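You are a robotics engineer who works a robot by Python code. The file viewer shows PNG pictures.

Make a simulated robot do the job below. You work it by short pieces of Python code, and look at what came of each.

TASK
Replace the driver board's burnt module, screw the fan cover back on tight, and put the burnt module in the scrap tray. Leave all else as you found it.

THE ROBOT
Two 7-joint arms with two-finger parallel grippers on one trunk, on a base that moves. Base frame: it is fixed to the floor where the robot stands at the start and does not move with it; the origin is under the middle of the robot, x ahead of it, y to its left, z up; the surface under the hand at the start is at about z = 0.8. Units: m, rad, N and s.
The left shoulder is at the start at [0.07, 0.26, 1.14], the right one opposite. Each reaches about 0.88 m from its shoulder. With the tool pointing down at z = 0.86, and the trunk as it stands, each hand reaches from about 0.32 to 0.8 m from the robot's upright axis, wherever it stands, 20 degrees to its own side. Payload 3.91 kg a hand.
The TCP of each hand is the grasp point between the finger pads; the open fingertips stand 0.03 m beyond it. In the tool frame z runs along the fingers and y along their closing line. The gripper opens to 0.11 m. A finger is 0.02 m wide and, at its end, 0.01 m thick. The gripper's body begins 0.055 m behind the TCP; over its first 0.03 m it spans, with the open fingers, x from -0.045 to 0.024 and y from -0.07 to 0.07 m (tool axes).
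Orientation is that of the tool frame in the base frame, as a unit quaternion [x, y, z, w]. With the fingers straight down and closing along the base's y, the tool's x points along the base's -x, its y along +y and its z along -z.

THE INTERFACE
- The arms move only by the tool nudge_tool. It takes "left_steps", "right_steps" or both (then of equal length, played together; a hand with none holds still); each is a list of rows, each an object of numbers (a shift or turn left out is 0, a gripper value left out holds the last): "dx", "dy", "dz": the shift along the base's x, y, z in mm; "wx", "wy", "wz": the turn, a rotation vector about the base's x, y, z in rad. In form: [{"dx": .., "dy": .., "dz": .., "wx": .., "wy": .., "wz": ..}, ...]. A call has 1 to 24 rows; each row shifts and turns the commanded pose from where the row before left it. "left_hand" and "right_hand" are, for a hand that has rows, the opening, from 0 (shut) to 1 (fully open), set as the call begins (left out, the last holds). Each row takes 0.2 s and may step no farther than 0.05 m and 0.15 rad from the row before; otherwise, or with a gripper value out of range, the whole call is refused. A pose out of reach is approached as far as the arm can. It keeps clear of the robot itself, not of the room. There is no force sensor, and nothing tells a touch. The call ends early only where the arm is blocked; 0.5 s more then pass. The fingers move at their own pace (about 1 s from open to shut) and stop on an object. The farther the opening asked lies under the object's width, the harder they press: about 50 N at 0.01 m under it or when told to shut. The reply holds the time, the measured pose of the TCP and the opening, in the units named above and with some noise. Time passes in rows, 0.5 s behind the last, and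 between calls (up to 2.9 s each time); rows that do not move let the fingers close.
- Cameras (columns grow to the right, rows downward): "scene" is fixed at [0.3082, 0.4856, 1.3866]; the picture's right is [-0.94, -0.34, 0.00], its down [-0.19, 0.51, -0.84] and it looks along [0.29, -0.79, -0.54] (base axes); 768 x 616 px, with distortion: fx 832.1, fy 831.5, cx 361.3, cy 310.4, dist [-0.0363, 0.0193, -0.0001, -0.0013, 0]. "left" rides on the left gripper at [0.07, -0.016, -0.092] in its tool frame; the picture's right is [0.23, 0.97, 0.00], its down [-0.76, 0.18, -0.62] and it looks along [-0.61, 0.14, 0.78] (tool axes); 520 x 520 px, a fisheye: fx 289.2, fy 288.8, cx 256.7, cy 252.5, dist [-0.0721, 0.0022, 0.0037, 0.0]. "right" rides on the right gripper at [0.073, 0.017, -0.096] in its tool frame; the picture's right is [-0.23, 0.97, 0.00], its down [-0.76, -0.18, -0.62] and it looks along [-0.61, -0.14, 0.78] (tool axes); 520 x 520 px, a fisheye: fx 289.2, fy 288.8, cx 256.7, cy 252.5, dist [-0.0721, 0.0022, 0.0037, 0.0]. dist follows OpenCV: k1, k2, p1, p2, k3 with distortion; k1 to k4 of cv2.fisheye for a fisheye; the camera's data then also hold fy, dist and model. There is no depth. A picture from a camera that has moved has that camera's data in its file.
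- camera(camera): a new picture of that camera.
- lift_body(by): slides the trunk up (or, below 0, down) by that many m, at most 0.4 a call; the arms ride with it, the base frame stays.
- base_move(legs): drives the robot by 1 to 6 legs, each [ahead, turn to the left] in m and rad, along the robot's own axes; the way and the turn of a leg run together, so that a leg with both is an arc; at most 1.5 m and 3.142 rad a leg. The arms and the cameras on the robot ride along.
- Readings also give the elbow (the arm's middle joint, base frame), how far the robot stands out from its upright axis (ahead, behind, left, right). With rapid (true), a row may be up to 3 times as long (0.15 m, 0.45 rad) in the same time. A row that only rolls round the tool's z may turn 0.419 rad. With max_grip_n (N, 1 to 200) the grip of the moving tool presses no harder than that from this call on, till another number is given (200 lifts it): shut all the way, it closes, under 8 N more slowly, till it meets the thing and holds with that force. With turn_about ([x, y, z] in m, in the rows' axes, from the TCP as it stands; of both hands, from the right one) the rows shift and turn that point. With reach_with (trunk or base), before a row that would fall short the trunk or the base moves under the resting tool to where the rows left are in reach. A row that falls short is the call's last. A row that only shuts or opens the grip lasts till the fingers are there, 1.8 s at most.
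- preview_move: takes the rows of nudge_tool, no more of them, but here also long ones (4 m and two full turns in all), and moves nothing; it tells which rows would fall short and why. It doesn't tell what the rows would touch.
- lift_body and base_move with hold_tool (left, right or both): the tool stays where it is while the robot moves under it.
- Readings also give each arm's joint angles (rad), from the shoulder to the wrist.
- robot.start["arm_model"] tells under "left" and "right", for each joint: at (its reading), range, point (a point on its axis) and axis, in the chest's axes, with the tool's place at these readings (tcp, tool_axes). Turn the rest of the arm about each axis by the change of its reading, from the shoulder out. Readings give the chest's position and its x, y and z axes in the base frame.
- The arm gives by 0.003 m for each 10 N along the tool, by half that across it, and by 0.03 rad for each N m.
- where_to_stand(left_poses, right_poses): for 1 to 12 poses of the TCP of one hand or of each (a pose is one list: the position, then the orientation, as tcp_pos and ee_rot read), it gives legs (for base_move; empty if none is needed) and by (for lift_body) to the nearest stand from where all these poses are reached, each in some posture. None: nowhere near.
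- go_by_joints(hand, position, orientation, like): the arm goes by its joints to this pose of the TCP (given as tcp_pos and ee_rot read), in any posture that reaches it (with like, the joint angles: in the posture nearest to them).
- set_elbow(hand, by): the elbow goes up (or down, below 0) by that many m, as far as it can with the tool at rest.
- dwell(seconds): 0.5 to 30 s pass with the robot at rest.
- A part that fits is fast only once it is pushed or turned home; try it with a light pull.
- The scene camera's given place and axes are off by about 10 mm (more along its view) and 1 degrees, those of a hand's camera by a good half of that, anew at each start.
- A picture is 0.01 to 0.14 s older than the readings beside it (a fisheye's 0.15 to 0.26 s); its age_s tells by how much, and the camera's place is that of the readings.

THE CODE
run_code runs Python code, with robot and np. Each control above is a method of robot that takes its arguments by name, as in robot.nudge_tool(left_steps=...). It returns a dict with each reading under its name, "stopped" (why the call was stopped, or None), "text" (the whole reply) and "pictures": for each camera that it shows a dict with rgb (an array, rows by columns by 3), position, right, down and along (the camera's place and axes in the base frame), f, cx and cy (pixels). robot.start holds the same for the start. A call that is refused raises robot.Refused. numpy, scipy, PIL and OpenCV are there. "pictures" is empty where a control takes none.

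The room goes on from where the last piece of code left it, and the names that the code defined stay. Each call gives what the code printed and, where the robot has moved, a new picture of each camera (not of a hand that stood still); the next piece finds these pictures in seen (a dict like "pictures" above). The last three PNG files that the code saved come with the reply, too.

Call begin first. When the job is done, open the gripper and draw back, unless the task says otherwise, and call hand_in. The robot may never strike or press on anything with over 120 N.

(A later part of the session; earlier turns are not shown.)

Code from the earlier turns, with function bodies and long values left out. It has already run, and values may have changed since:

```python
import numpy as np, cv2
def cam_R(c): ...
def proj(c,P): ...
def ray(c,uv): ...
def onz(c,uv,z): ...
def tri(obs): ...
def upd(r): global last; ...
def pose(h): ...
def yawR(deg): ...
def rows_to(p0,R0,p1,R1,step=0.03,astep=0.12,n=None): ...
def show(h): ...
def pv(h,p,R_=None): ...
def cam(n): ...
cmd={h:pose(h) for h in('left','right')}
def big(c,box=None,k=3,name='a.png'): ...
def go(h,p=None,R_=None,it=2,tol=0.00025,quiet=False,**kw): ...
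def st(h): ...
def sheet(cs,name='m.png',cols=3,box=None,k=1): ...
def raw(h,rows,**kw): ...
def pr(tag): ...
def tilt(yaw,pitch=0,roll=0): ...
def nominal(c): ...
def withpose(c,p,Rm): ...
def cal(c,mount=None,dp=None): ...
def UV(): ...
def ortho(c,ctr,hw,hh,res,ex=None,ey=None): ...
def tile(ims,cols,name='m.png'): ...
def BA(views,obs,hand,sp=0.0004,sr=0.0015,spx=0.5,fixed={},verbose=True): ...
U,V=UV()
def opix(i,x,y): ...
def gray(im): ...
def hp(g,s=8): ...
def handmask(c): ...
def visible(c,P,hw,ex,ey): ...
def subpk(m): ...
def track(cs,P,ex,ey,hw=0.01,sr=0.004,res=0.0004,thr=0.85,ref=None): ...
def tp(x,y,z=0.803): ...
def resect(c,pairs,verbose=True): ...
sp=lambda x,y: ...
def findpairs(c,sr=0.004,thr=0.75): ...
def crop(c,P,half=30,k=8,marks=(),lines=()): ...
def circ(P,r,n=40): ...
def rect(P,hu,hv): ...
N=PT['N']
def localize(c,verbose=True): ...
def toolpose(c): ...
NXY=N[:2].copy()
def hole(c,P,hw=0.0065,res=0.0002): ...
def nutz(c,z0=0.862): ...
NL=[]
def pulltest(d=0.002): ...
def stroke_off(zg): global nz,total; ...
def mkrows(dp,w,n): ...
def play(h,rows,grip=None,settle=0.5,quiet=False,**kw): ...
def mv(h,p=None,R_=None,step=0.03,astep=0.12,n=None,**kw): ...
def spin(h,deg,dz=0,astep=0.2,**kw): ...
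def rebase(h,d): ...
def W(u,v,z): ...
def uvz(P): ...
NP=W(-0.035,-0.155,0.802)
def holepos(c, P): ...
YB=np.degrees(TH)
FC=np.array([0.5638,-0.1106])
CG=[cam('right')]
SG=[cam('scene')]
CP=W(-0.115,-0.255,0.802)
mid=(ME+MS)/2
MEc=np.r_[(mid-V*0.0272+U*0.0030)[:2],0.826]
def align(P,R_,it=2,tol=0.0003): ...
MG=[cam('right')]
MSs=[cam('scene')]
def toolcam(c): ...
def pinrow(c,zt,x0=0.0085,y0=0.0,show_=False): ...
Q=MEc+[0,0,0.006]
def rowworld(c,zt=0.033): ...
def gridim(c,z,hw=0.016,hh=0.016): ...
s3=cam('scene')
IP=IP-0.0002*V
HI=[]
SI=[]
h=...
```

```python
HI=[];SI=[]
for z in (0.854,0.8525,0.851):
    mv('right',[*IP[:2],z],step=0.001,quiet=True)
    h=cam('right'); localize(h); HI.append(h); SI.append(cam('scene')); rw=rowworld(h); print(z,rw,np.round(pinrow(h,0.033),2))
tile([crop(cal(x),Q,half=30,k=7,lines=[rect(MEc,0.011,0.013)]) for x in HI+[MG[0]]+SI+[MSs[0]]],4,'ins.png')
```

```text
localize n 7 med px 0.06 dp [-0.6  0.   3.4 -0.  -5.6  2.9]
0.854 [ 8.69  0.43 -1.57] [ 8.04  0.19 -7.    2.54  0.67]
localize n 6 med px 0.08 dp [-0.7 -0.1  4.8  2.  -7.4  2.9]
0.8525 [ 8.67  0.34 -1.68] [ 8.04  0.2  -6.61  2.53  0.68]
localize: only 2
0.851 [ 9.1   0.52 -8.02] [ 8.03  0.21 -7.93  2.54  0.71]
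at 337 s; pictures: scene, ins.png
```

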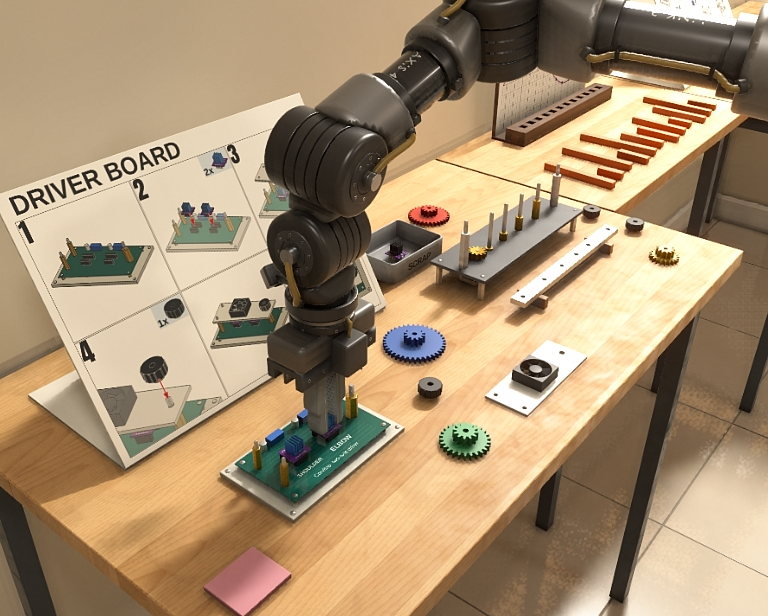

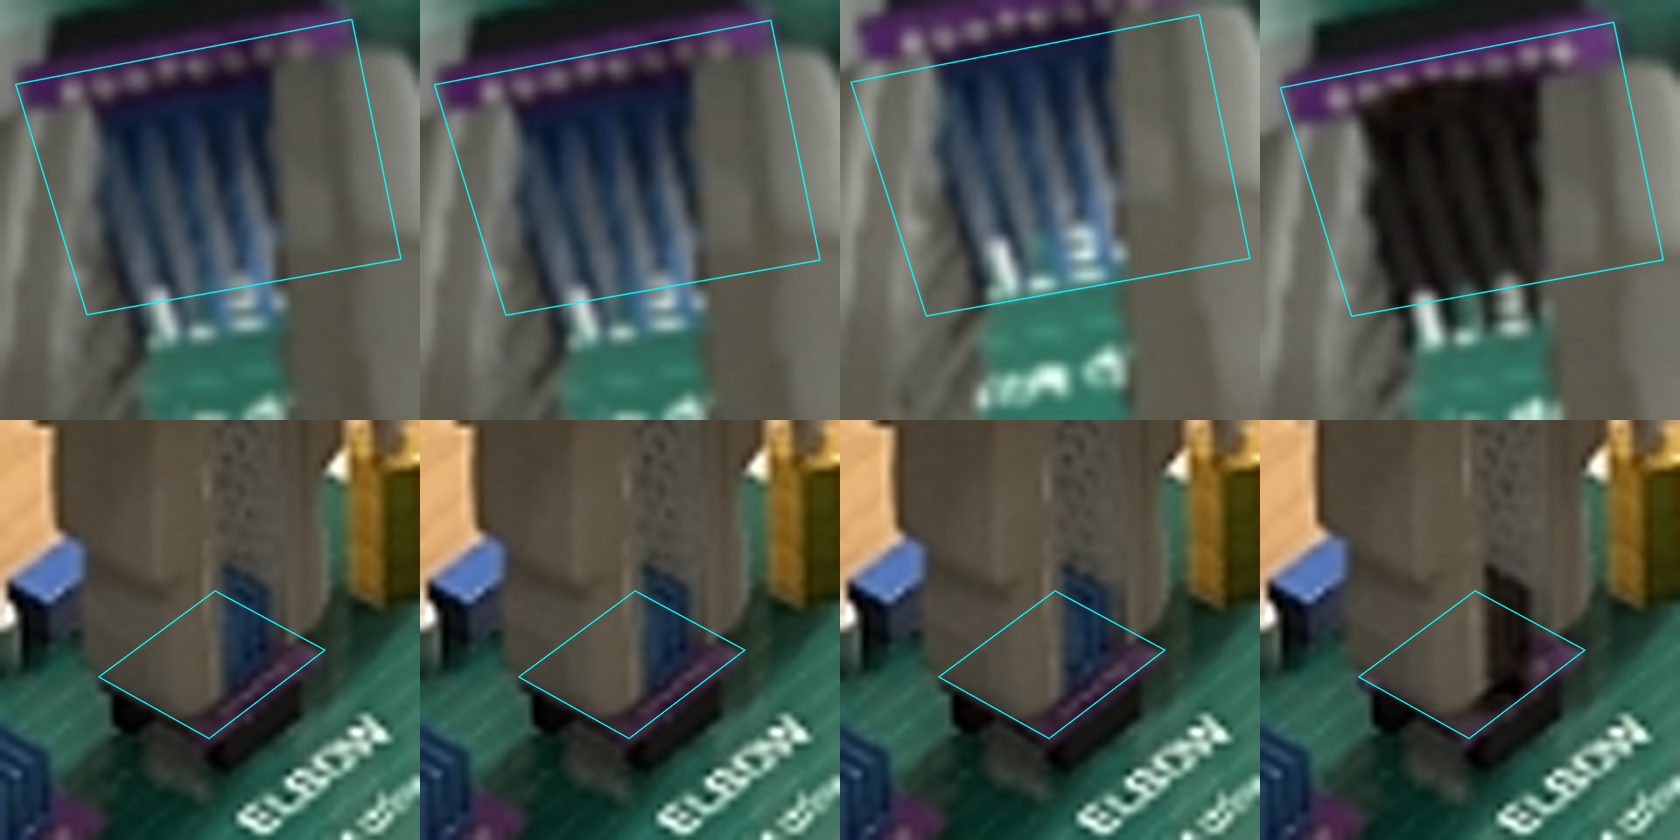

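```python
for z in (0.8578,0.8598,0.853,0.8575):
    mv('right',[*IP[:2],z],step=0.002,quiet=True)
    h=cam('right')
    if z>0.855: localize(h); print(z,rowworld(h))
mv('right',grip=0.027/0.11,n=1)
mv('right',[*IP[:2],0.88],step=0.005,quiet=True)
mv('right',[*IP[:2],0.92],quiet=True)
NB=[]
for yw,off_ in [(180,-0.045*U),(90,0.04*V),(25,0.03*U)]:
    mv('right',[*(mid+off_)[:2],0.92],yawR(YB+yw),grip=1,astep=0.14,quiet=True,settle=0)
    mv('right',[*(mid+off_)[:2],0.897],quiet=True)
    NB.append(cam('right')); localize(NB[-1])
    mv('right',[*(mid+off_)[:2],0.92],quiet=True,settle=0)
Sn=cam('scene')
tile([ortho(cal(c),np.r_[mid[:2],0.826],0.045,0.025,0.00012) for c in NB+[Sn]],2,'new.png')
```

```text
localize n 14 med px 0.12 dp [-0.3 -0.1  0.3  2.5  0.5  2.6]
0.8578 [ 8.8   0.46 -0.97]
localize n 14 med px 0.14 dp [-0.2 -0.1 -1.6  2.1  2.3  3.3]
0.8598 [ 8.86  0.49 -0.85]
localize n 14 med px 0.13 dp [-0.3 -0.1  0.5  3.   0.6  2.8]
0.8575 [ 8.8   0.45 -1.03]
right p [ 0.5553 -0.1349  0.8583] err mm [-0.4 -0.5  0.8] rot err [-0.    -0.     0.007] w 0.0268 q [1.693, 0.232, -2.047, 1.517, -1.129, 0.145, 0.077] t 343.5
localize n 17 med px 0.07 dp [ 0.1 -0.2 -0.6 -2.2 -0.7  3. ]
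localize n 24 med px 0.05 dp [-0.4 -1.3 -0.7  2.   2.4  0.9]
localize n 15 med px 0.11 dp [-0.9 -1.2 -0.5  1.5 -3.6  0. ]
at 358 s; pictures: scene, right, new.png
```

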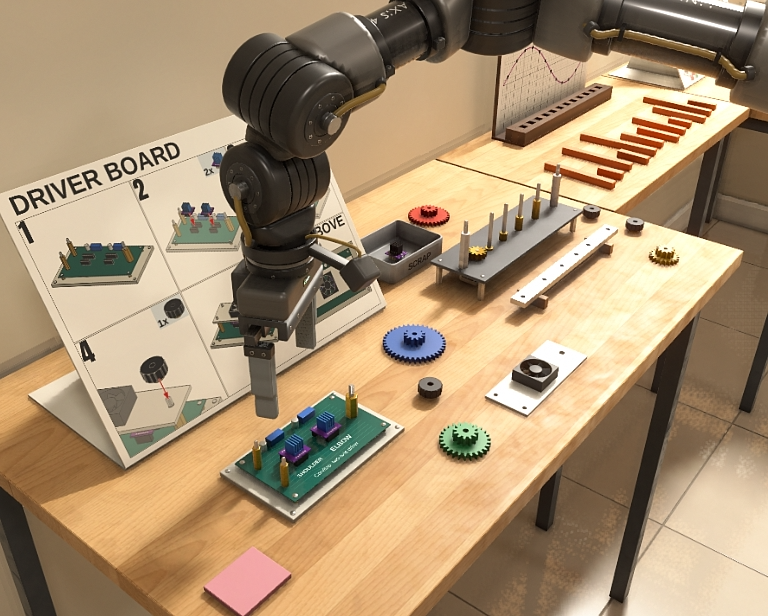

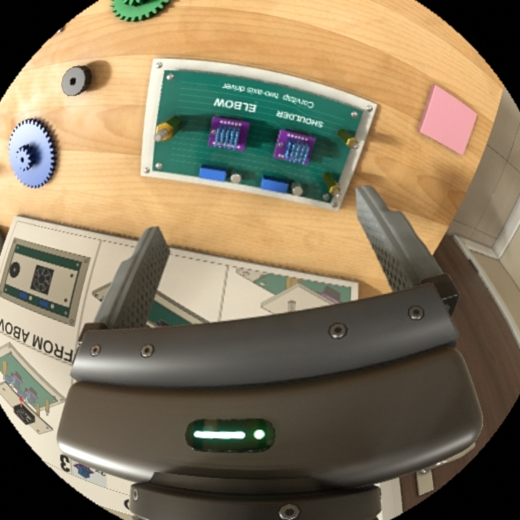

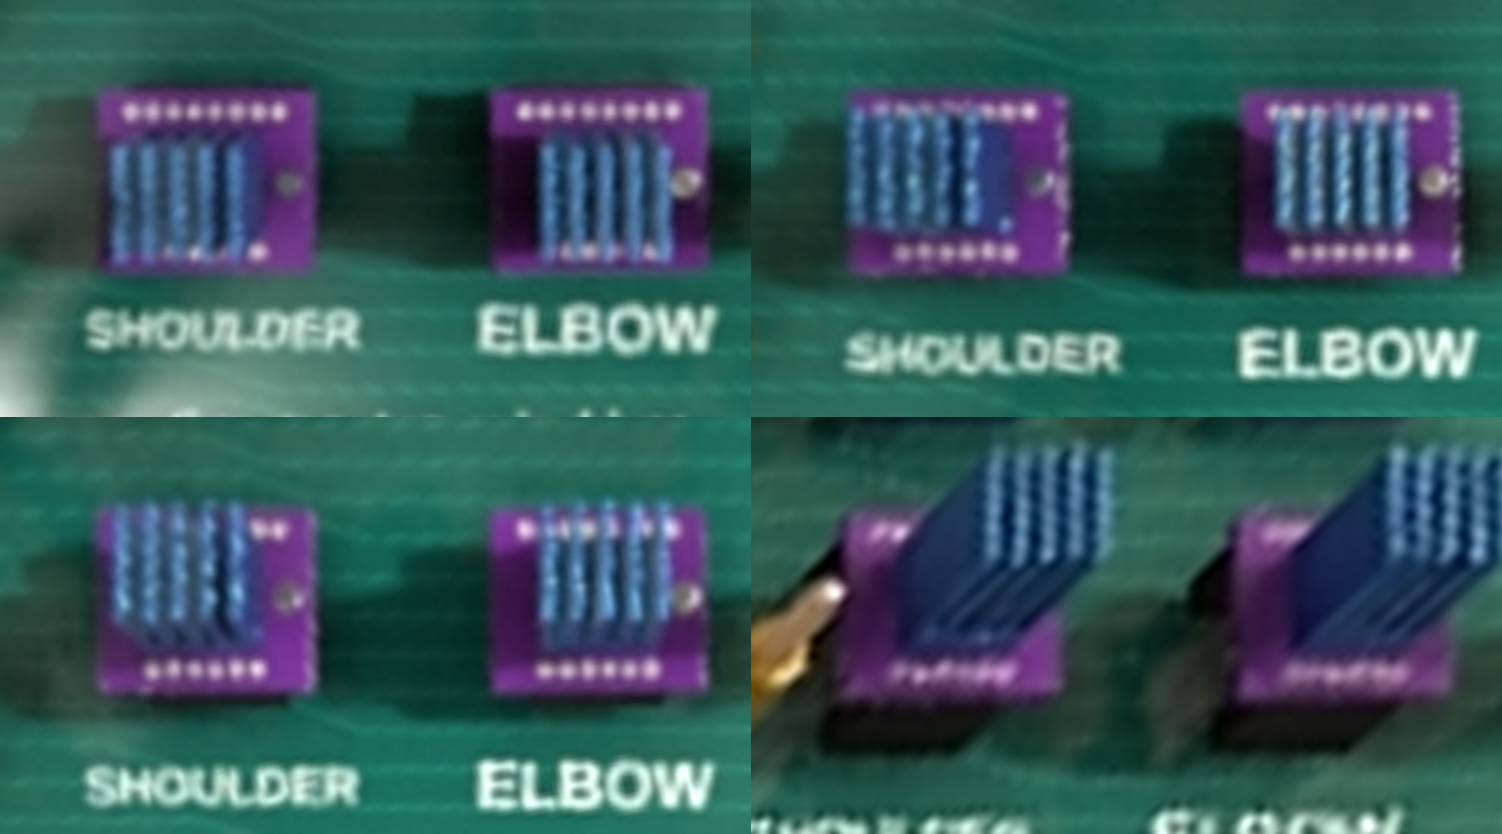

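```python
mv('right',W(-0.05,-0.12,0.93),yawR(YB+100),astep=0.14,quiet=True,settle=0,grip=0.056/0.11)
mv('right',[*CP[:2],0.92],yawR(YB+180),astep=0.14,quiet=True,settle=0)
mv('right',[*CP[:2],0.857],step=0.02)
def toolhole(c,xy,zt,hw=0.007,rin=0.0045):
    tc=toolcam(c); res=0.0001; ex=np.array([0,1.,0]); ey=np.array([-1.,0,0])
    g_=cv2.GaussianBlur(gray(ortho(tc,[*xy,zt],hw,hw,res,ex,ey)),(0,0),1.5); n=g_.shape[0]
    yy,xx=np.mgrid[:n,:n]; cx=cy=(n-1)/2
    for i in range(6):
        rr=np.hypot(xx-cx,yy-cy)*res
        bg=np.median(g_[(rr>rin)&(rr<rin+0.0015)]); lo=np.percentile(g_[rr<0.003],15)
        w=np.clip((bg-g_)/(bg-lo+1e-6)-0.3,0,0.2)*(rr<rin)
        cx=(w*xx).sum()/w.sum(); cy=(w*yy).sum()/w.sum()
    return np.array([xy[0]-(cy*res-hw),xy[1]+cx*res-hw])*1000, round(2*np.sqrt(w.sum()/0.2/np.pi)*res*1000,1)
def holes(c,zt): 
    a=toolhole(c,(0.019,-0.0562),zt); b=toolhole(c,(0.0,0.0675),zt,hw=0.008,rin=0.0055); return np.round(np.r_[a[0],b[0]],2),a[1],b[1]
for x in CG[2:]: print('ref',holes(x,0.033))
c=cam('right'); print('now',holes(c,0.857-0.8045))
exx=np.array([0,1.,0]); eyy=np.array([-1.,0,0])
tile([ortho(toolcam(CG[4]),[0,0.008,0.033],0.085,0.035,0.00015,exx,eyy),ortho(toolcam(c),[0,0.008,0.857-0.8045],0.085,0.035,0.00015,exx,eyy)],1,'cov.png')
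```

```text
right p [ 0.3606 -0.3177  0.8568] err mm [-0.6 -1.  -0.2] rot err [ 0.002 -0.002  0.009] w 0.0555 q [1.792, 0.846, -2.201, 2.367, -1.131, -0.218, 0.213] t 365.2
ref (array([ 17.41, -55.61,  -0.18,  67.82]), np.float32(5.1), np.float32(7.3))
ref (array([ 17.53, -55.41,  -0.29,  67.79]), np.float32(4.9), np.float32(6.6))
ref (array([ 17.53, -55.36,  -1.4 ,  69.03]), np.float32(5.0), np.float32(4.7))
ref (array([ 17.51, -55.38,  -1.11,  68.91]), np.float32(5.0), np.float32(5.0))
now (array([ 19.18, -55.09,  -0.31,  68.08]), np.float32(4.2), np.float32(6.4))
at 365 s; pictures: scene, right, cov.png
```

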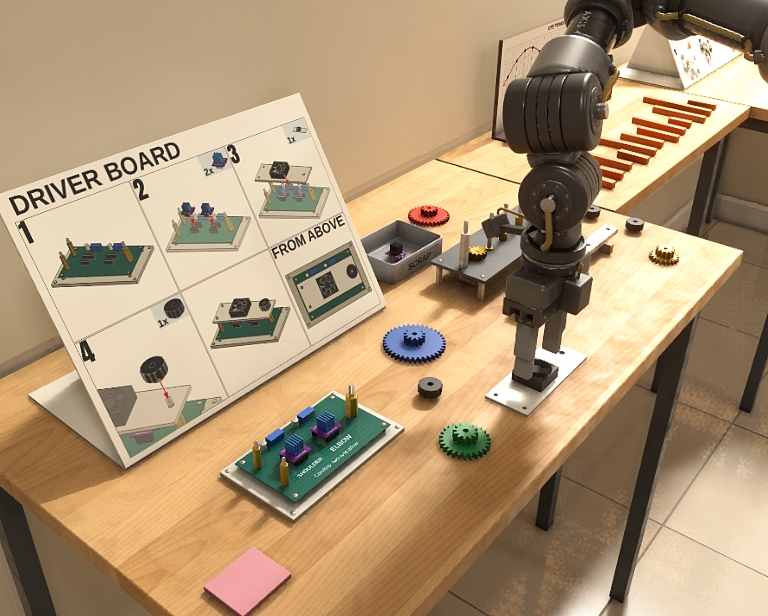

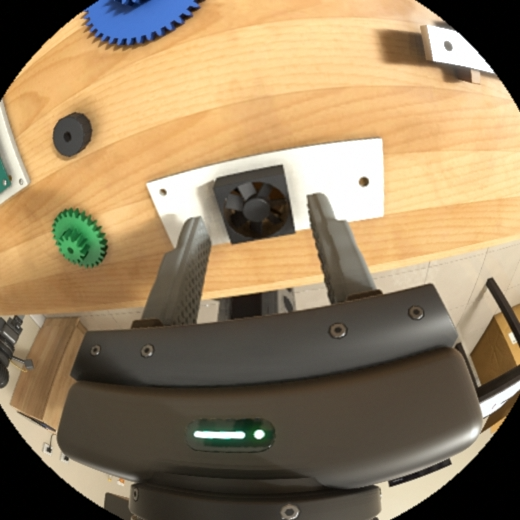

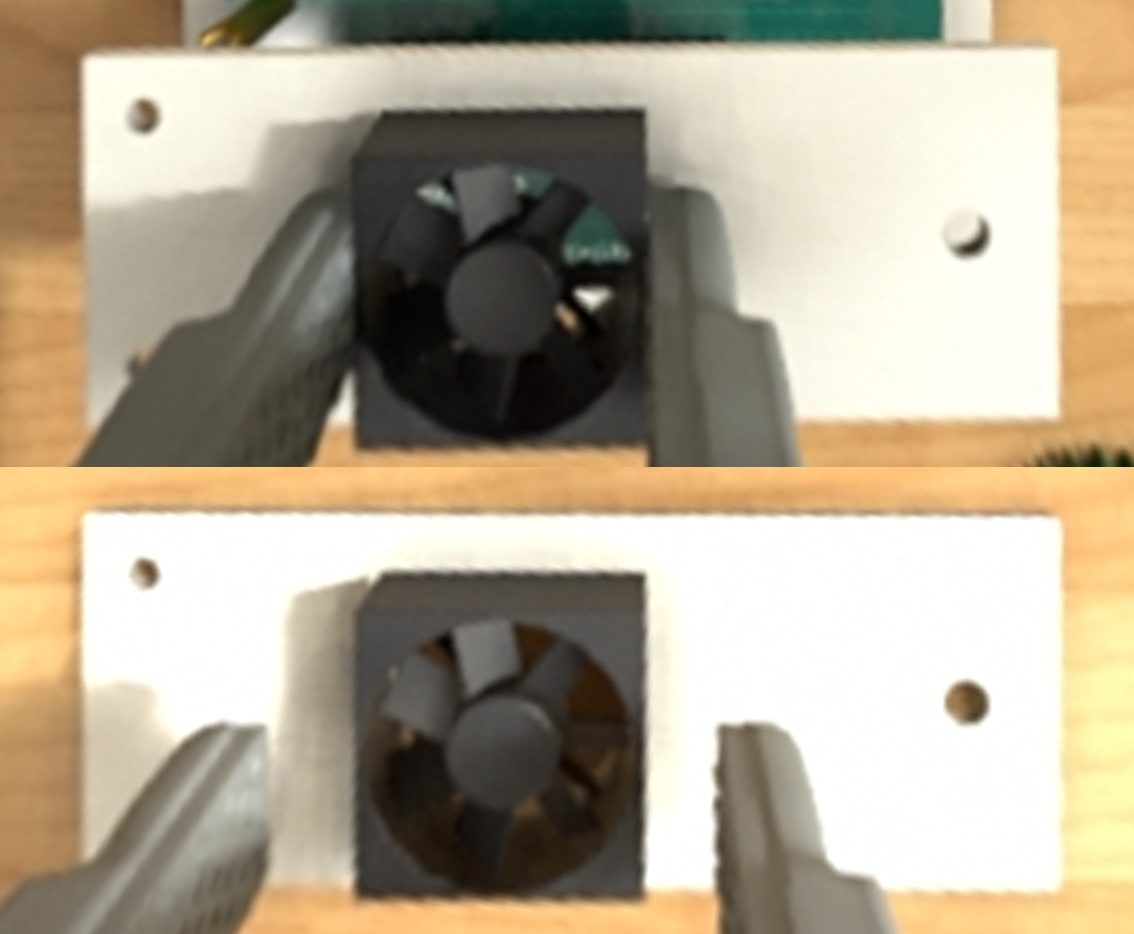

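```python
rebase('right',[0,0,0,0,0,0.007])
Pc=CP+0.0006*U
mv('right',[*Pc[:2],0.8375],yawR(YB+180),step=0.006)
mv('right',grip=0.0,n=1,max_grip_n=35)
mv('right',[*Pc[:2],0.85],step=0.004,quiet=True)
c=cam('right'); print('now',holes(c,0.033))
mv('right',[*Pc[:2],0.925],step=0.02,quiet=True)
mv('right',[*FC,0.925],step=0.025)
mv('right',[*FC,0.9005],step=0.008)
c1=cam('right'); localize(c1); print('now',holes(c1,0.033)); s1=cam('scene')
for x in CG[:5]: print(np.round(x['dp']*1000,1))
tile([ortho(toolcam(x),[0.01,0.008,0.033],0.085,0.04,0.00015,exx,eyy) for x in (CG[4],c1)],1,'cov.png')
```

```text
right p [ 0.3606 -0.3172  0.8376] err mm [-1.1 -0.3  0.1] rot err [ 0.002 -0.    -0.001] w 0.0555 q [1.71, 0.855, -2.164, 2.332, -1.14, -0.264, 0.188] t 367.0
right p [ 0.361  -0.317   0.8374] err mm [-0.7 -0.1 -0.1] rot err [ 0.002 -0.    -0.001] w 0.0389 q [1.709, 0.853, -2.164, 2.33, -1.138, -0.262, 0.187] t 369.3
now (array([ 17.6 , -55.08,  -1.08,  68.26]), np.float32(4.6), np.float32(6.7))
right p [ 0.5626 -0.1106  0.9263] err mm [-1.2  0.   1.3] rot err [ 0.002 -0.002 -0.001] w 0.0389 q [1.826, 0.182, -2.021, 1.513, -1.18, 0.271, 0.126] t 376.2
right p [ 0.5635 -0.113   0.9003] err mm [-0.3 -2.4 -0.2] rot err [ 0.002 -0.002 -0.001] w 0.0389 q [1.78, 0.178, -2.037, 1.494, -1.157, 0.234, 0.115] t 377.9
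localize n 17 med px 0.11 dp [-0.3 -0.7 -0.2  0.5 -4.7 -4.8]
now (array([ 17.51, -55.14,  -2.37,  69.45]), np.float32(4.9), np.float32(4.5))
[ 0.1 -0.3 -0.1 -1.6 -1.  -6.7]
[ 0.2 -0.1  0.2 -3.  -1.6 -4.4]
[ 0.3 -0.2 -0.1 -2.1 -0.5 -4.6]
[ 0.5 -0.3  0.4 -1.5  0.  -4.6]
[ 0.  -0.1 -0.2 -1.5 -1.  -4.6]
at 378 s; pictures: scene, right, cov.png
```

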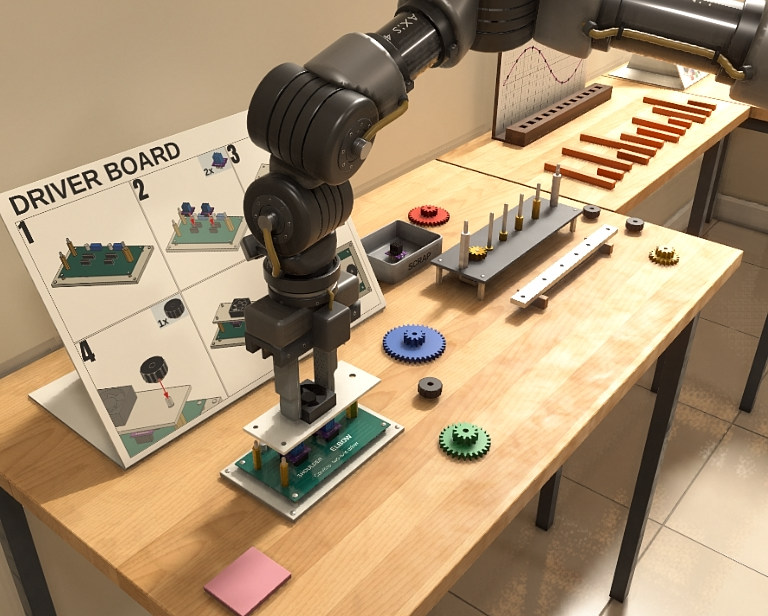

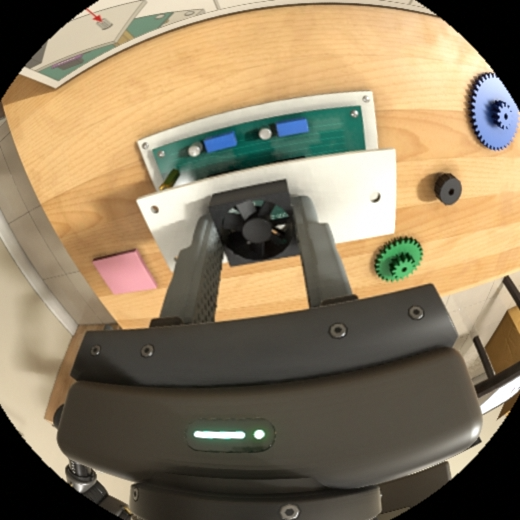

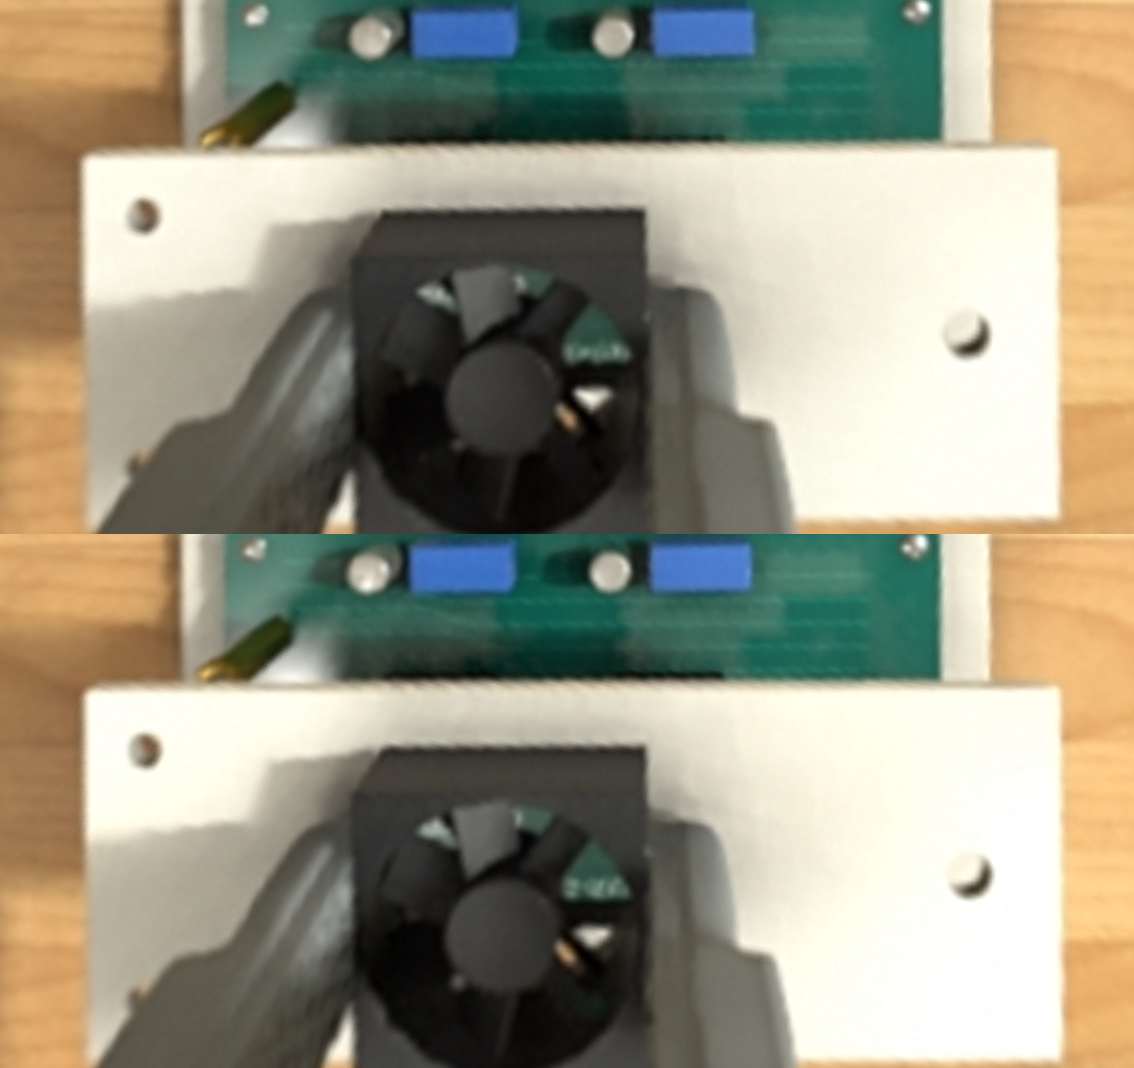

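```python
HREF=np.array([[17.53,-55.40,33],[-0.29,67.79,33]])/1000
HNOW=HREF+np.array([[0.0,0.25,0],[-0.95,0.42,0]])/1000
pins=np.mean([toolpose(x)[0]+toolpose(x)[1].apply(HREF) for x in CG[:3]],0)
def coverr(c):
    p,R_=toolpose(c); d=(p+R_.apply(HNOW)-pins)*1000
    return np.round(np.c_[d@U,d@V],2).ravel(),round(p[2],4)
print(coverr(c1))
KP=np.r_[FC,0]+np.array([0.0009,0.0005,0]); KR=yawR(YB+180+np.degrees(0.007))
mv('right',[*KP[:2],0.894],KR,step=0.003)
c2=cam('right'); localize(c2); print(coverr(c2))
```

```text
(array([-0.18, -0.76, -1.07, -0.94]), np.float64(0.9003))
right p [ 0.5636 -0.11    0.8936] err mm [-1.1  0.1 -0.4] rot err [-0.    -0.002  0.   ] w 0.0389 q [1.766, 0.175, -2.042, 1.485, -1.148, 0.227, 0.103] t 379.4
localize n 16 med px 0.09 dp [-0.2 -0.9 -0.4  2.1 -2.9 -3.3]
(array([ 0.06,  0.07,  0.22, -0.27]), np.float64(0.8936))
at 379 s; pictures: scene, right
```

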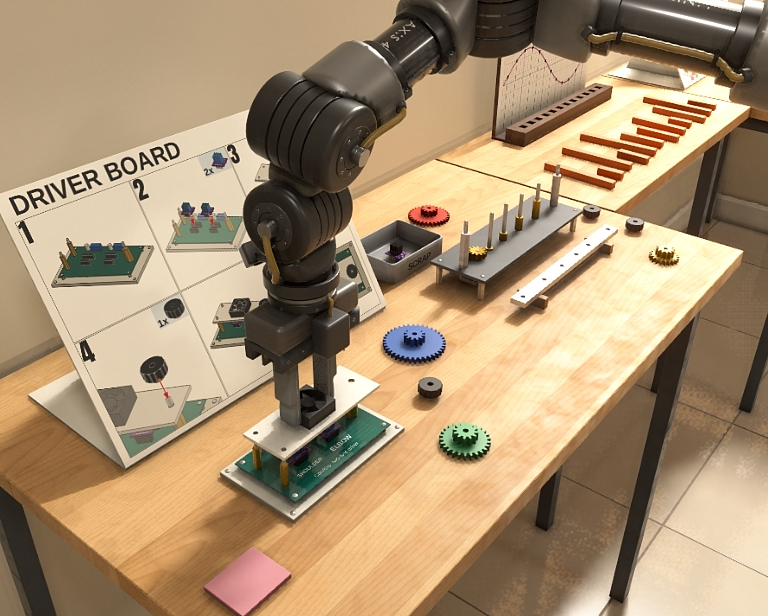

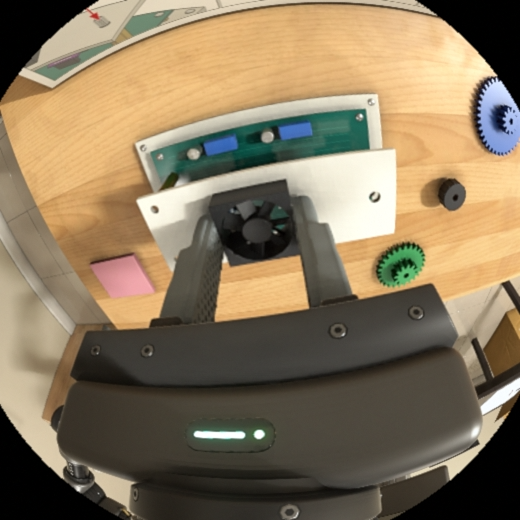

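```python
HI=[];SI=[]
for z in (0.891,0.8885,0.886,0.8835,0.881,0.8788,0.8775):
    mv('right',[*KP[:2],z],KR,step=0.0013,quiet=True)
    h=cam('right'); localize(h,False); HI.append(h); SI.append(cam('scene')); e=coverr(h); print(z,e,np.round(h['dp']*1000,1))
    if e[1]-z>0.0013: print('held up'); break
sheet([SG[0],SI[-1]],cols=2,box=(220,350,410,500),k=4,name='cov2.png')
sheet([CG[0],HI[-1]],cols=1,box=(120,110,420,270),k=3,name='cov3.png')
```

```text
0.891 (array([0.28, 0.42, 0.44, 0.09]), np.float64(0.8907)) [ 0.1 -0.6 -0.2  1.  -3.1 -3.3]
0.8885 (array([-0.16,  0.21, -0.01, -0.13]), np.float64(0.8881)) [-0.3 -0.7 -0.3  1.8 -1.3 -3.3]
0.886 (array([0.06, 0.61, 0.22, 0.27]), np.float64(0.886)) [-0.  -0.3  0.1  1.  -2.8 -3.2]
0.8835 (array([0.04, 0.59, 0.1 , 0.27]), np.float64(0.8835)) [-0.1 -0.3 -0.  -0.6 -4.6 -4.1]
0.881 (array([0.1 , 0.34, 0.23, 0.01]), np.float64(0.8807)) [-0.1 -0.6 -0.3  0.6 -3.8 -3.5]
0.8788 (array([ 0.12,  0.27,  0.31, -0.07]), np.float64(0.8787)) [-0.1 -0.7 -0.1  1.3 -3.2 -3. ]
0.8775 (array([0.2 , 0.58, 0.39, 0.25]), np.float64(0.8781)) [ 0.1 -0.5  0.6  3.8 -3.7 -3.1]
at 388 s; pictures: scene, right, cov2.png, cov3.png
```

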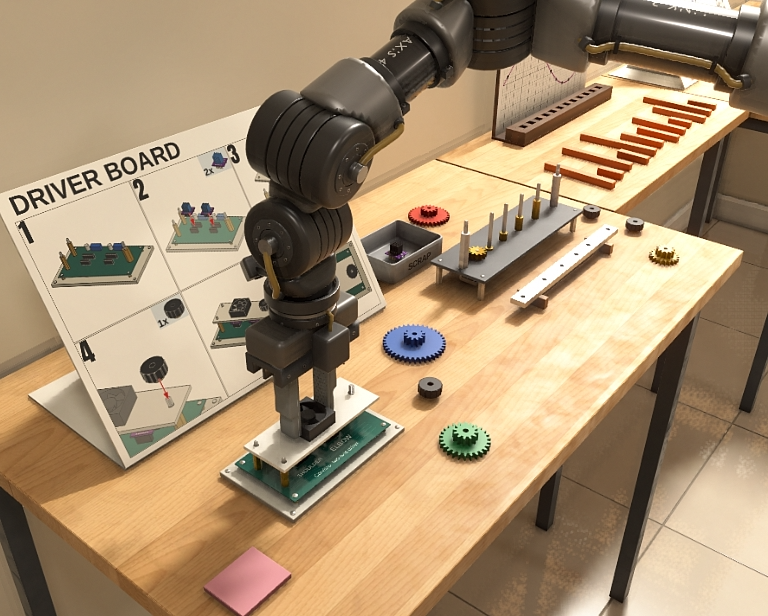

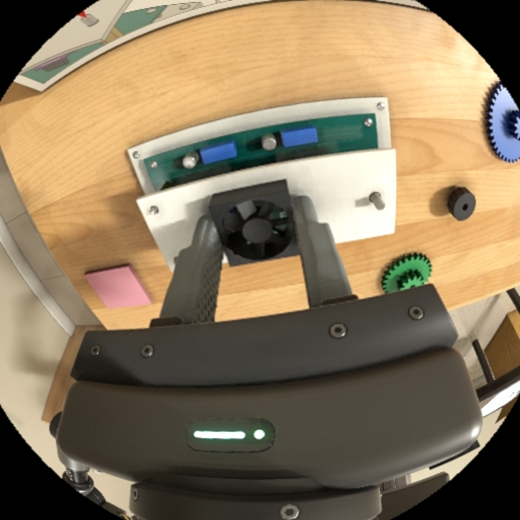

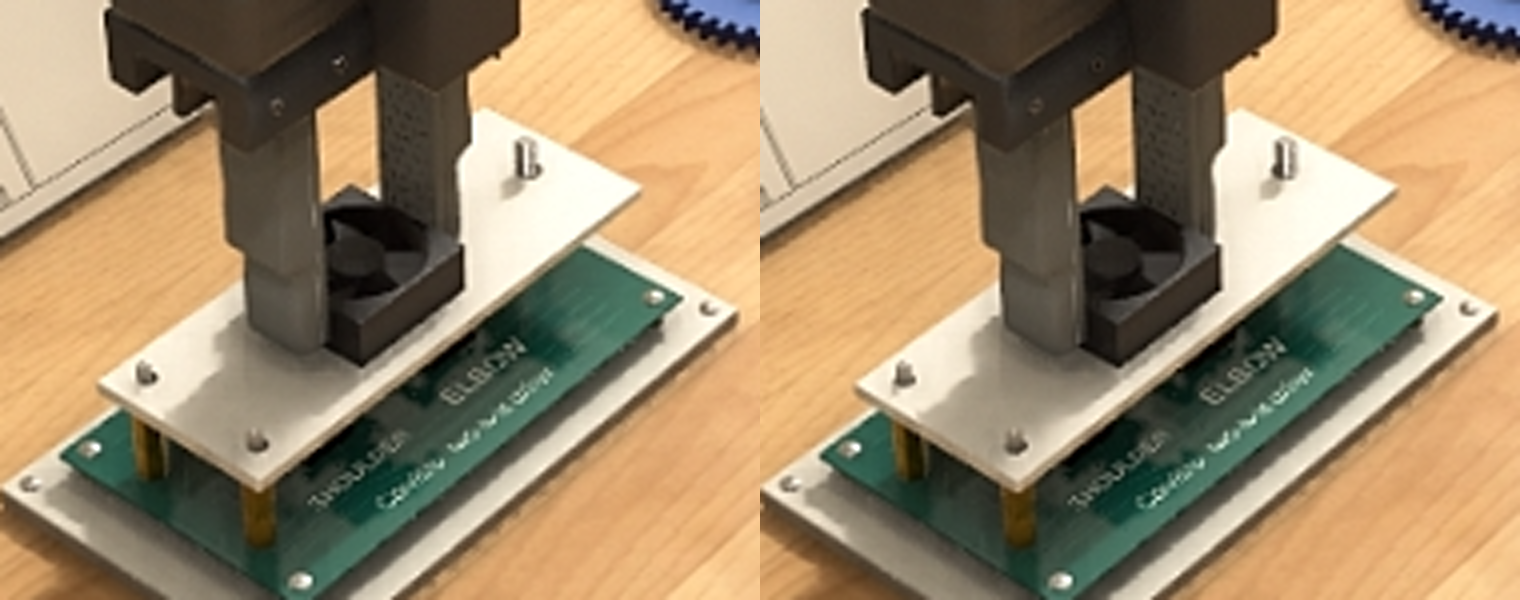

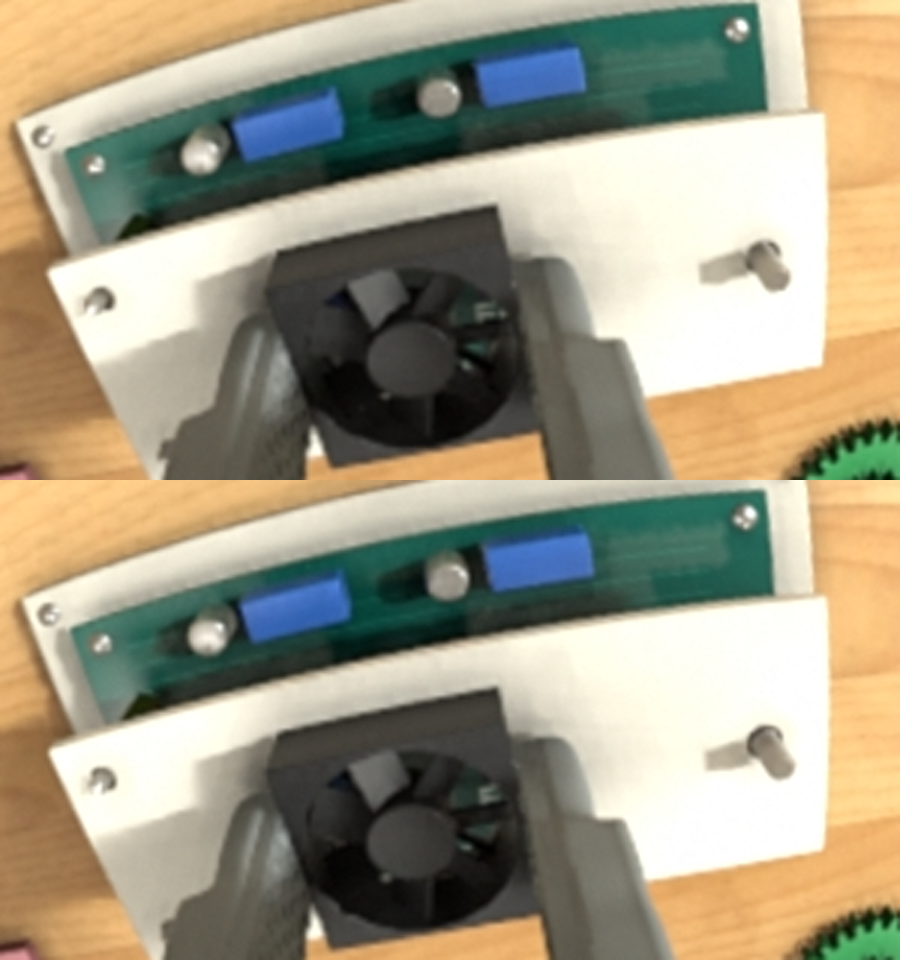

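```python
mv('right',[*KP[:2],0.878],KR,quiet=True,settle=0)
mv('right',grip=0.056/0.11,n=1,quiet=True)
mv('right',[*KP[:2],0.895],step=0.006,quiet=True,settle=0)
mv('right',[*KP[:2],0.925],quiet=True,settle=0)
rebase('right',[-0.0001,-0.0005,0,0.001,-0.002,0])
mv('right',[*NP[:2],0.925],yawR(305),astep=0.14,grip=0.042/0.11,quiet=True)
mv('right',[*NP[:2],0.855],step=0.02)
c=cam('right'); localize(c)
def nutin(c,zt):
    tc=toolcam(c); res=0.0001; ex=np.array([0,1.,0]); ey=np.array([-1.,0,0]); hw=0.0075
    g_=cv2.GaussianBlur(gray(ortho(tc,[0,0,zt],hw,hw,res,ex,ey)),(0,0),2); n=g_.shape[0]
    # circle-edge fit, not sensitive to shading
    gy,gx=np.gradient(np.log(g_+8)); from scipy.ndimage import map_coordinates
    a=np.linspace(0,2*np.pi,48,endpoint=False); best=None
    def sc(q):
        X=q[0]+q[2]*np.cos(a); Y=q[1]+q[2]*np.sin(a)
        return -np.tanh(40*(map_coordinates(gx,[Y,X],order=1)*np.cos(a)+map_coordinates(gy,[Y,X],order=1)*np.sin(a))).mean()
    b=min((sc([x,y,30]),x,y) for x in range(50,101,3) for y in range(50,101,3))
    from scipy.optimize import minimize
    r=minimize(sc,[b[1],b[2],30],method='Nelder-Mead')
    return np.round([-(r.x[1]*res-hw)*1000,(r.x[0]*res-hw)*1000,r.x[2]*res*2000,-r.fun],2)
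print(nutin(c,0.855-0.8172))
tile([ortho(toolcam(c),[0,0,0.855-0.8172],0.02,0.02,0.00008,exx,eyy)],1,'nut.png')
```

```text
right p [ 0.4718 -0.2516  0.8539] err mm [ 0.1  0.5 -1.1] rot err [ 0.002 -0.001 -0.   ] w 0.0421 q [1.789, 0.564, -2.196, 1.969, -1.033, -0.016, -2.409] t 397.5
localize: only 3
[-0.82  0.19  6.12  0.99]
at 398 s; pictures: scene, right, nut.png
```

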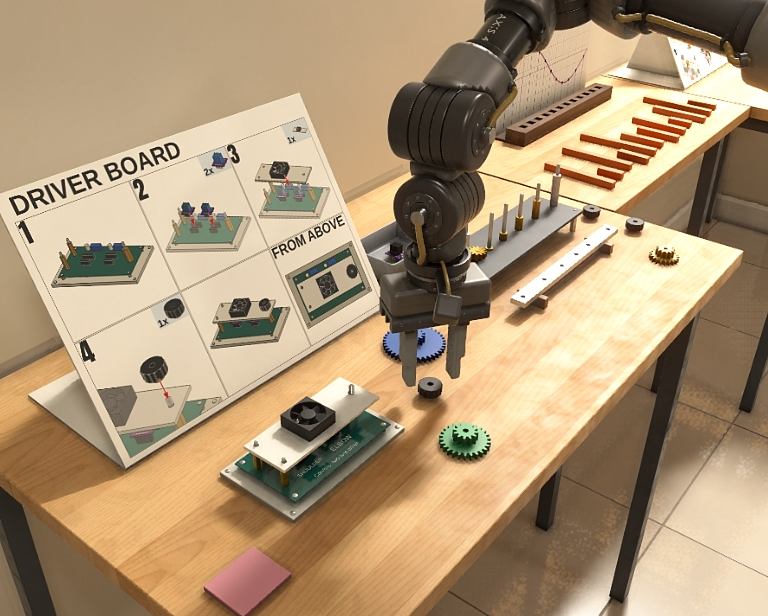

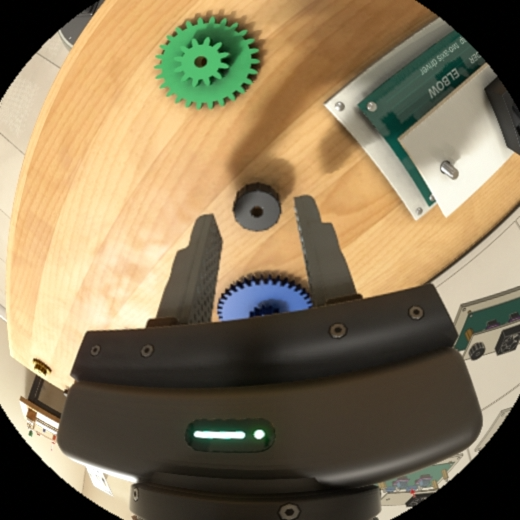

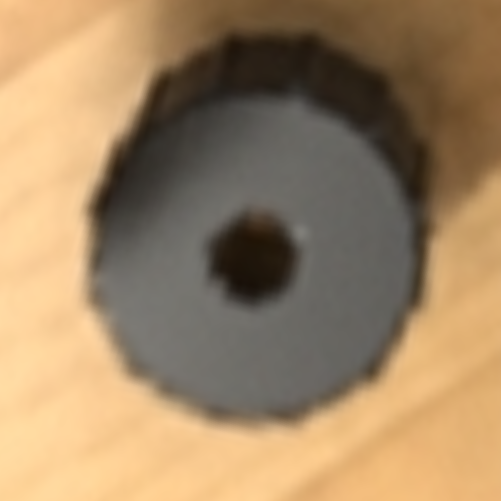

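```python
d=cmd['right'][1].apply([-0.0007,0.0,0])
Pn=NP+d
mv('right',[*Pn[:2],0.8347],step=0.006)
c=cam('right'); print(nutin(c,0.0175))
mv('right',grip=0.0,n=1,max_grip_n=40)
mv('right',[*Pn[:2],0.85],step=0.005,quiet=True)
c=cam('right'); print(nutin(c,0.0175))
mv('right',[*Pn[:2],0.915],step=0.02,quiet=True,settle=0)
mv('right',[*NXY,0.915],step=0.025,quiet=True)
mv('right',[*NXY,0.897],step=0.006)
def nuterr(c,zt=0.0175):
    o=nutin(c,zt); p,R_=toolpose(c); P=p+R_.apply([o[0]/1000,o[1]/1000,zt]); Pb=p+R_.apply([o[0]/1000,o[1]/1000,zt+0.016])
    return 'inhand',o[:2],'bottom err mm',np.round((Pb[:2]-NXY)*1000,2),'top z',round(P[2],4)
c=cam('right'); localize(c); print(nuterr(c)); s1=cam('scene'); print(nutz(cal(s1),0.8795))
ln=[circ(np.r_[NXY,0.8555],0.0025),circ(np.r_[NXY,0.8795],0.013)]
tile([crop(cal(x),N+[0,0,0.005],half=40,k=7,lines=ln) for x in (c,s1)],2,'nut.png')
```

```text
right p [ 0.4709 -0.2538  0.8351] err mm [-1.2 -1.1  0.4] rot err [ 0.002 -0.001 -0.   ] w 0.0421 q [1.745, 0.559, -2.204, 1.943, -1.012, -0.047, -2.429] t 399.2
[0.55 1.07 6.13 1.  ]
right p [ 0.4713 -0.2538  0.835 ] err mm [-0.8 -1.1  0.3] rot err [-0. -0. -0.] w 0.0253 q [1.744, 0.559, -2.204, 1.941, -1.012, -0.047, -2.429] t 400.6
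[0.69 0.8  6.   0.95]
right p [ 0.5404 -0.1749  0.8961] err mm [ 0.4 -1.1 -0.9] rot err [-0. -0. -0.] w 0.0253 q [1.834, 0.332, -2.122, 1.689, -1.082, 0.194, -2.412] t 407.1
localize n 12 med px 0.08 dp [-0.4  0.6 -0.7  0.3 -1.2 -6.6]
('inhand', array([ 0.43, -0.14]), 'bottom err mm', array([-0.71,  0.89]), 'top z', np.float64(0.8788))
(np.float64(0.8776), array([-0.7, -0.3]))
at 407 s; pictures: scene, right, nut.png
```

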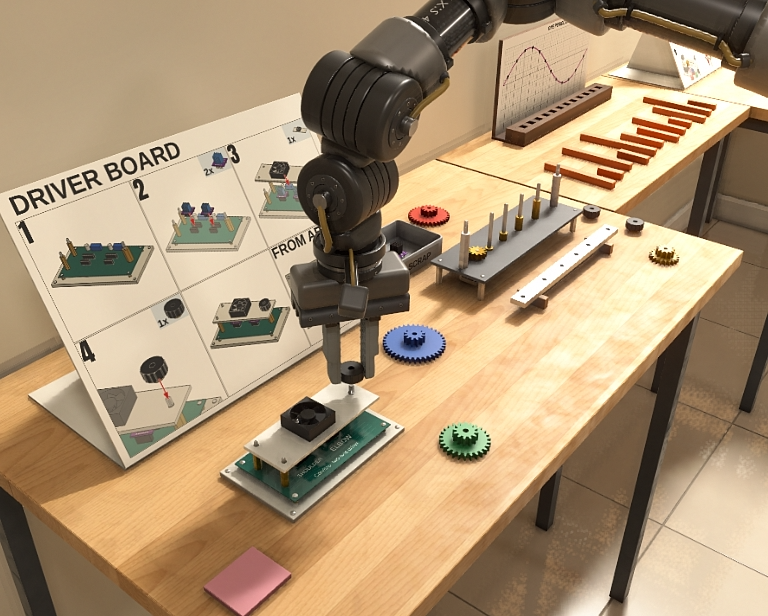

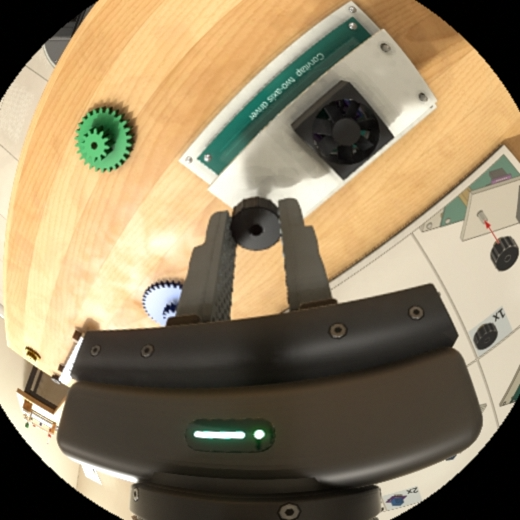

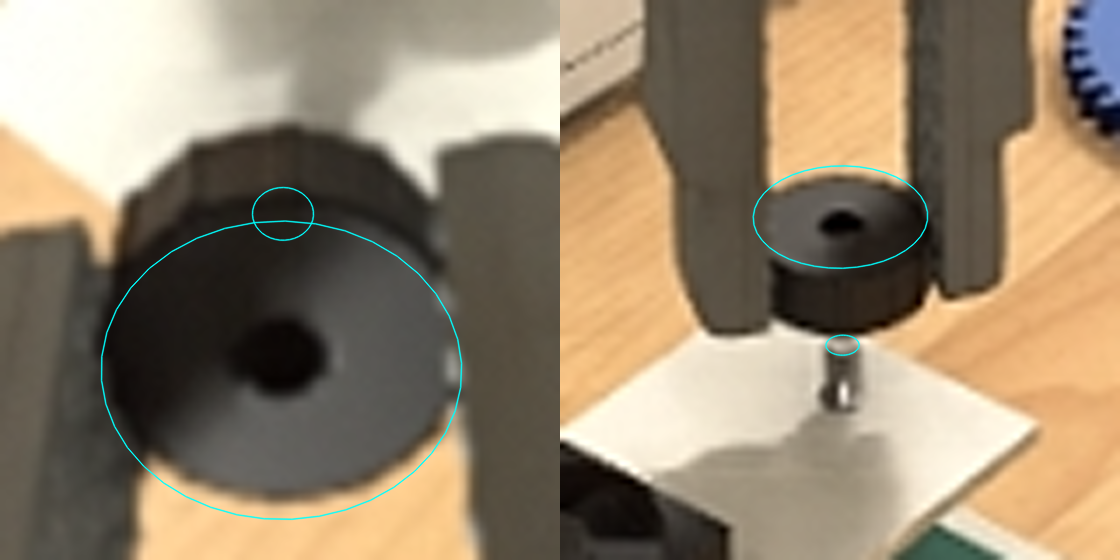

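```python
print('ref',nuterr(NL[-1][0]))
NQ=NXY+np.array([0.0005,-0.0007])
HI=[];SI=[]
for z in (0.8915,0.889,0.8865,0.884,0.8825):
    mv('right',[*NQ,z],step=0.0013,quiet=True)
    h=cam('right'); localize(h,False); HI.append(h); SI.append(cam('scene')); e=nuterr(h); print(z,e,np.round(h['dp']*1000,1),nutz(cal(SI[-1]),z-0.0175))
    if h['dp'][2]>0.001: print('held up'); break
tile([crop(cal(x),N+[0,0,0.005],half=40,k=7) for x in (HI[-1],SI[-1])],2,'nut.png')
```

```text
ref ('inhand', array([-0.05, -0.15]), 'bottom err mm', array([-0.3 , -0.11]), 'top z', np.float64(0.8624))
0.8915 ('inhand', array([0.6, 0.2]), 'bottom err mm', array([-0.07,  0.64]), 'top z', np.float64(0.874)) [-0.4  0.7 -0.   0.8 -0.3 -6.8] (np.float64(0.8729), array([-0.6, -0.2]))
0.889 ('inhand', array([ 0.57, -0.26]), 'bottom err mm', array([-0.29,  0.02]), 'top z', np.float64(0.8713)) [-0.3  0.4 -0.2  0.7  0.4 -6.9] (np.float64(0.871), array([-0.5, -0.2]))
0.8865 ('inhand', array([ 0.57, -0.18]), 'bottom err mm', array([-0.85, -0.03]), 'top z', np.float64(0.869)) [-0.9  0.3  0.  -0.1 -0.1 -7.1] (np.float64(0.8685), array([-1.1, -0.4]))
0.884 ('inhand', array([ 0.61, -0.17]), 'bottom err mm', array([-0.77, -0.05]), 'top z', np.float64(0.8664)) [-0.8  0.2 -0.1  1.8 -1.  -5.6] (np.float64(0.866), array([-0.8, -0.3]))
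0.8825 ('inhand', array([0.76, 0.07]), 'bottom err mm', array([-0.18,  0.21]), 'top z', np.float64(0.8657)) [-0.3  0.2  0.8  0.4  0.7 -6.7] (np.float64(0.8652), array([-0.6, -0.2]))
at 414 s; pictures: scene, right, nut.png
```

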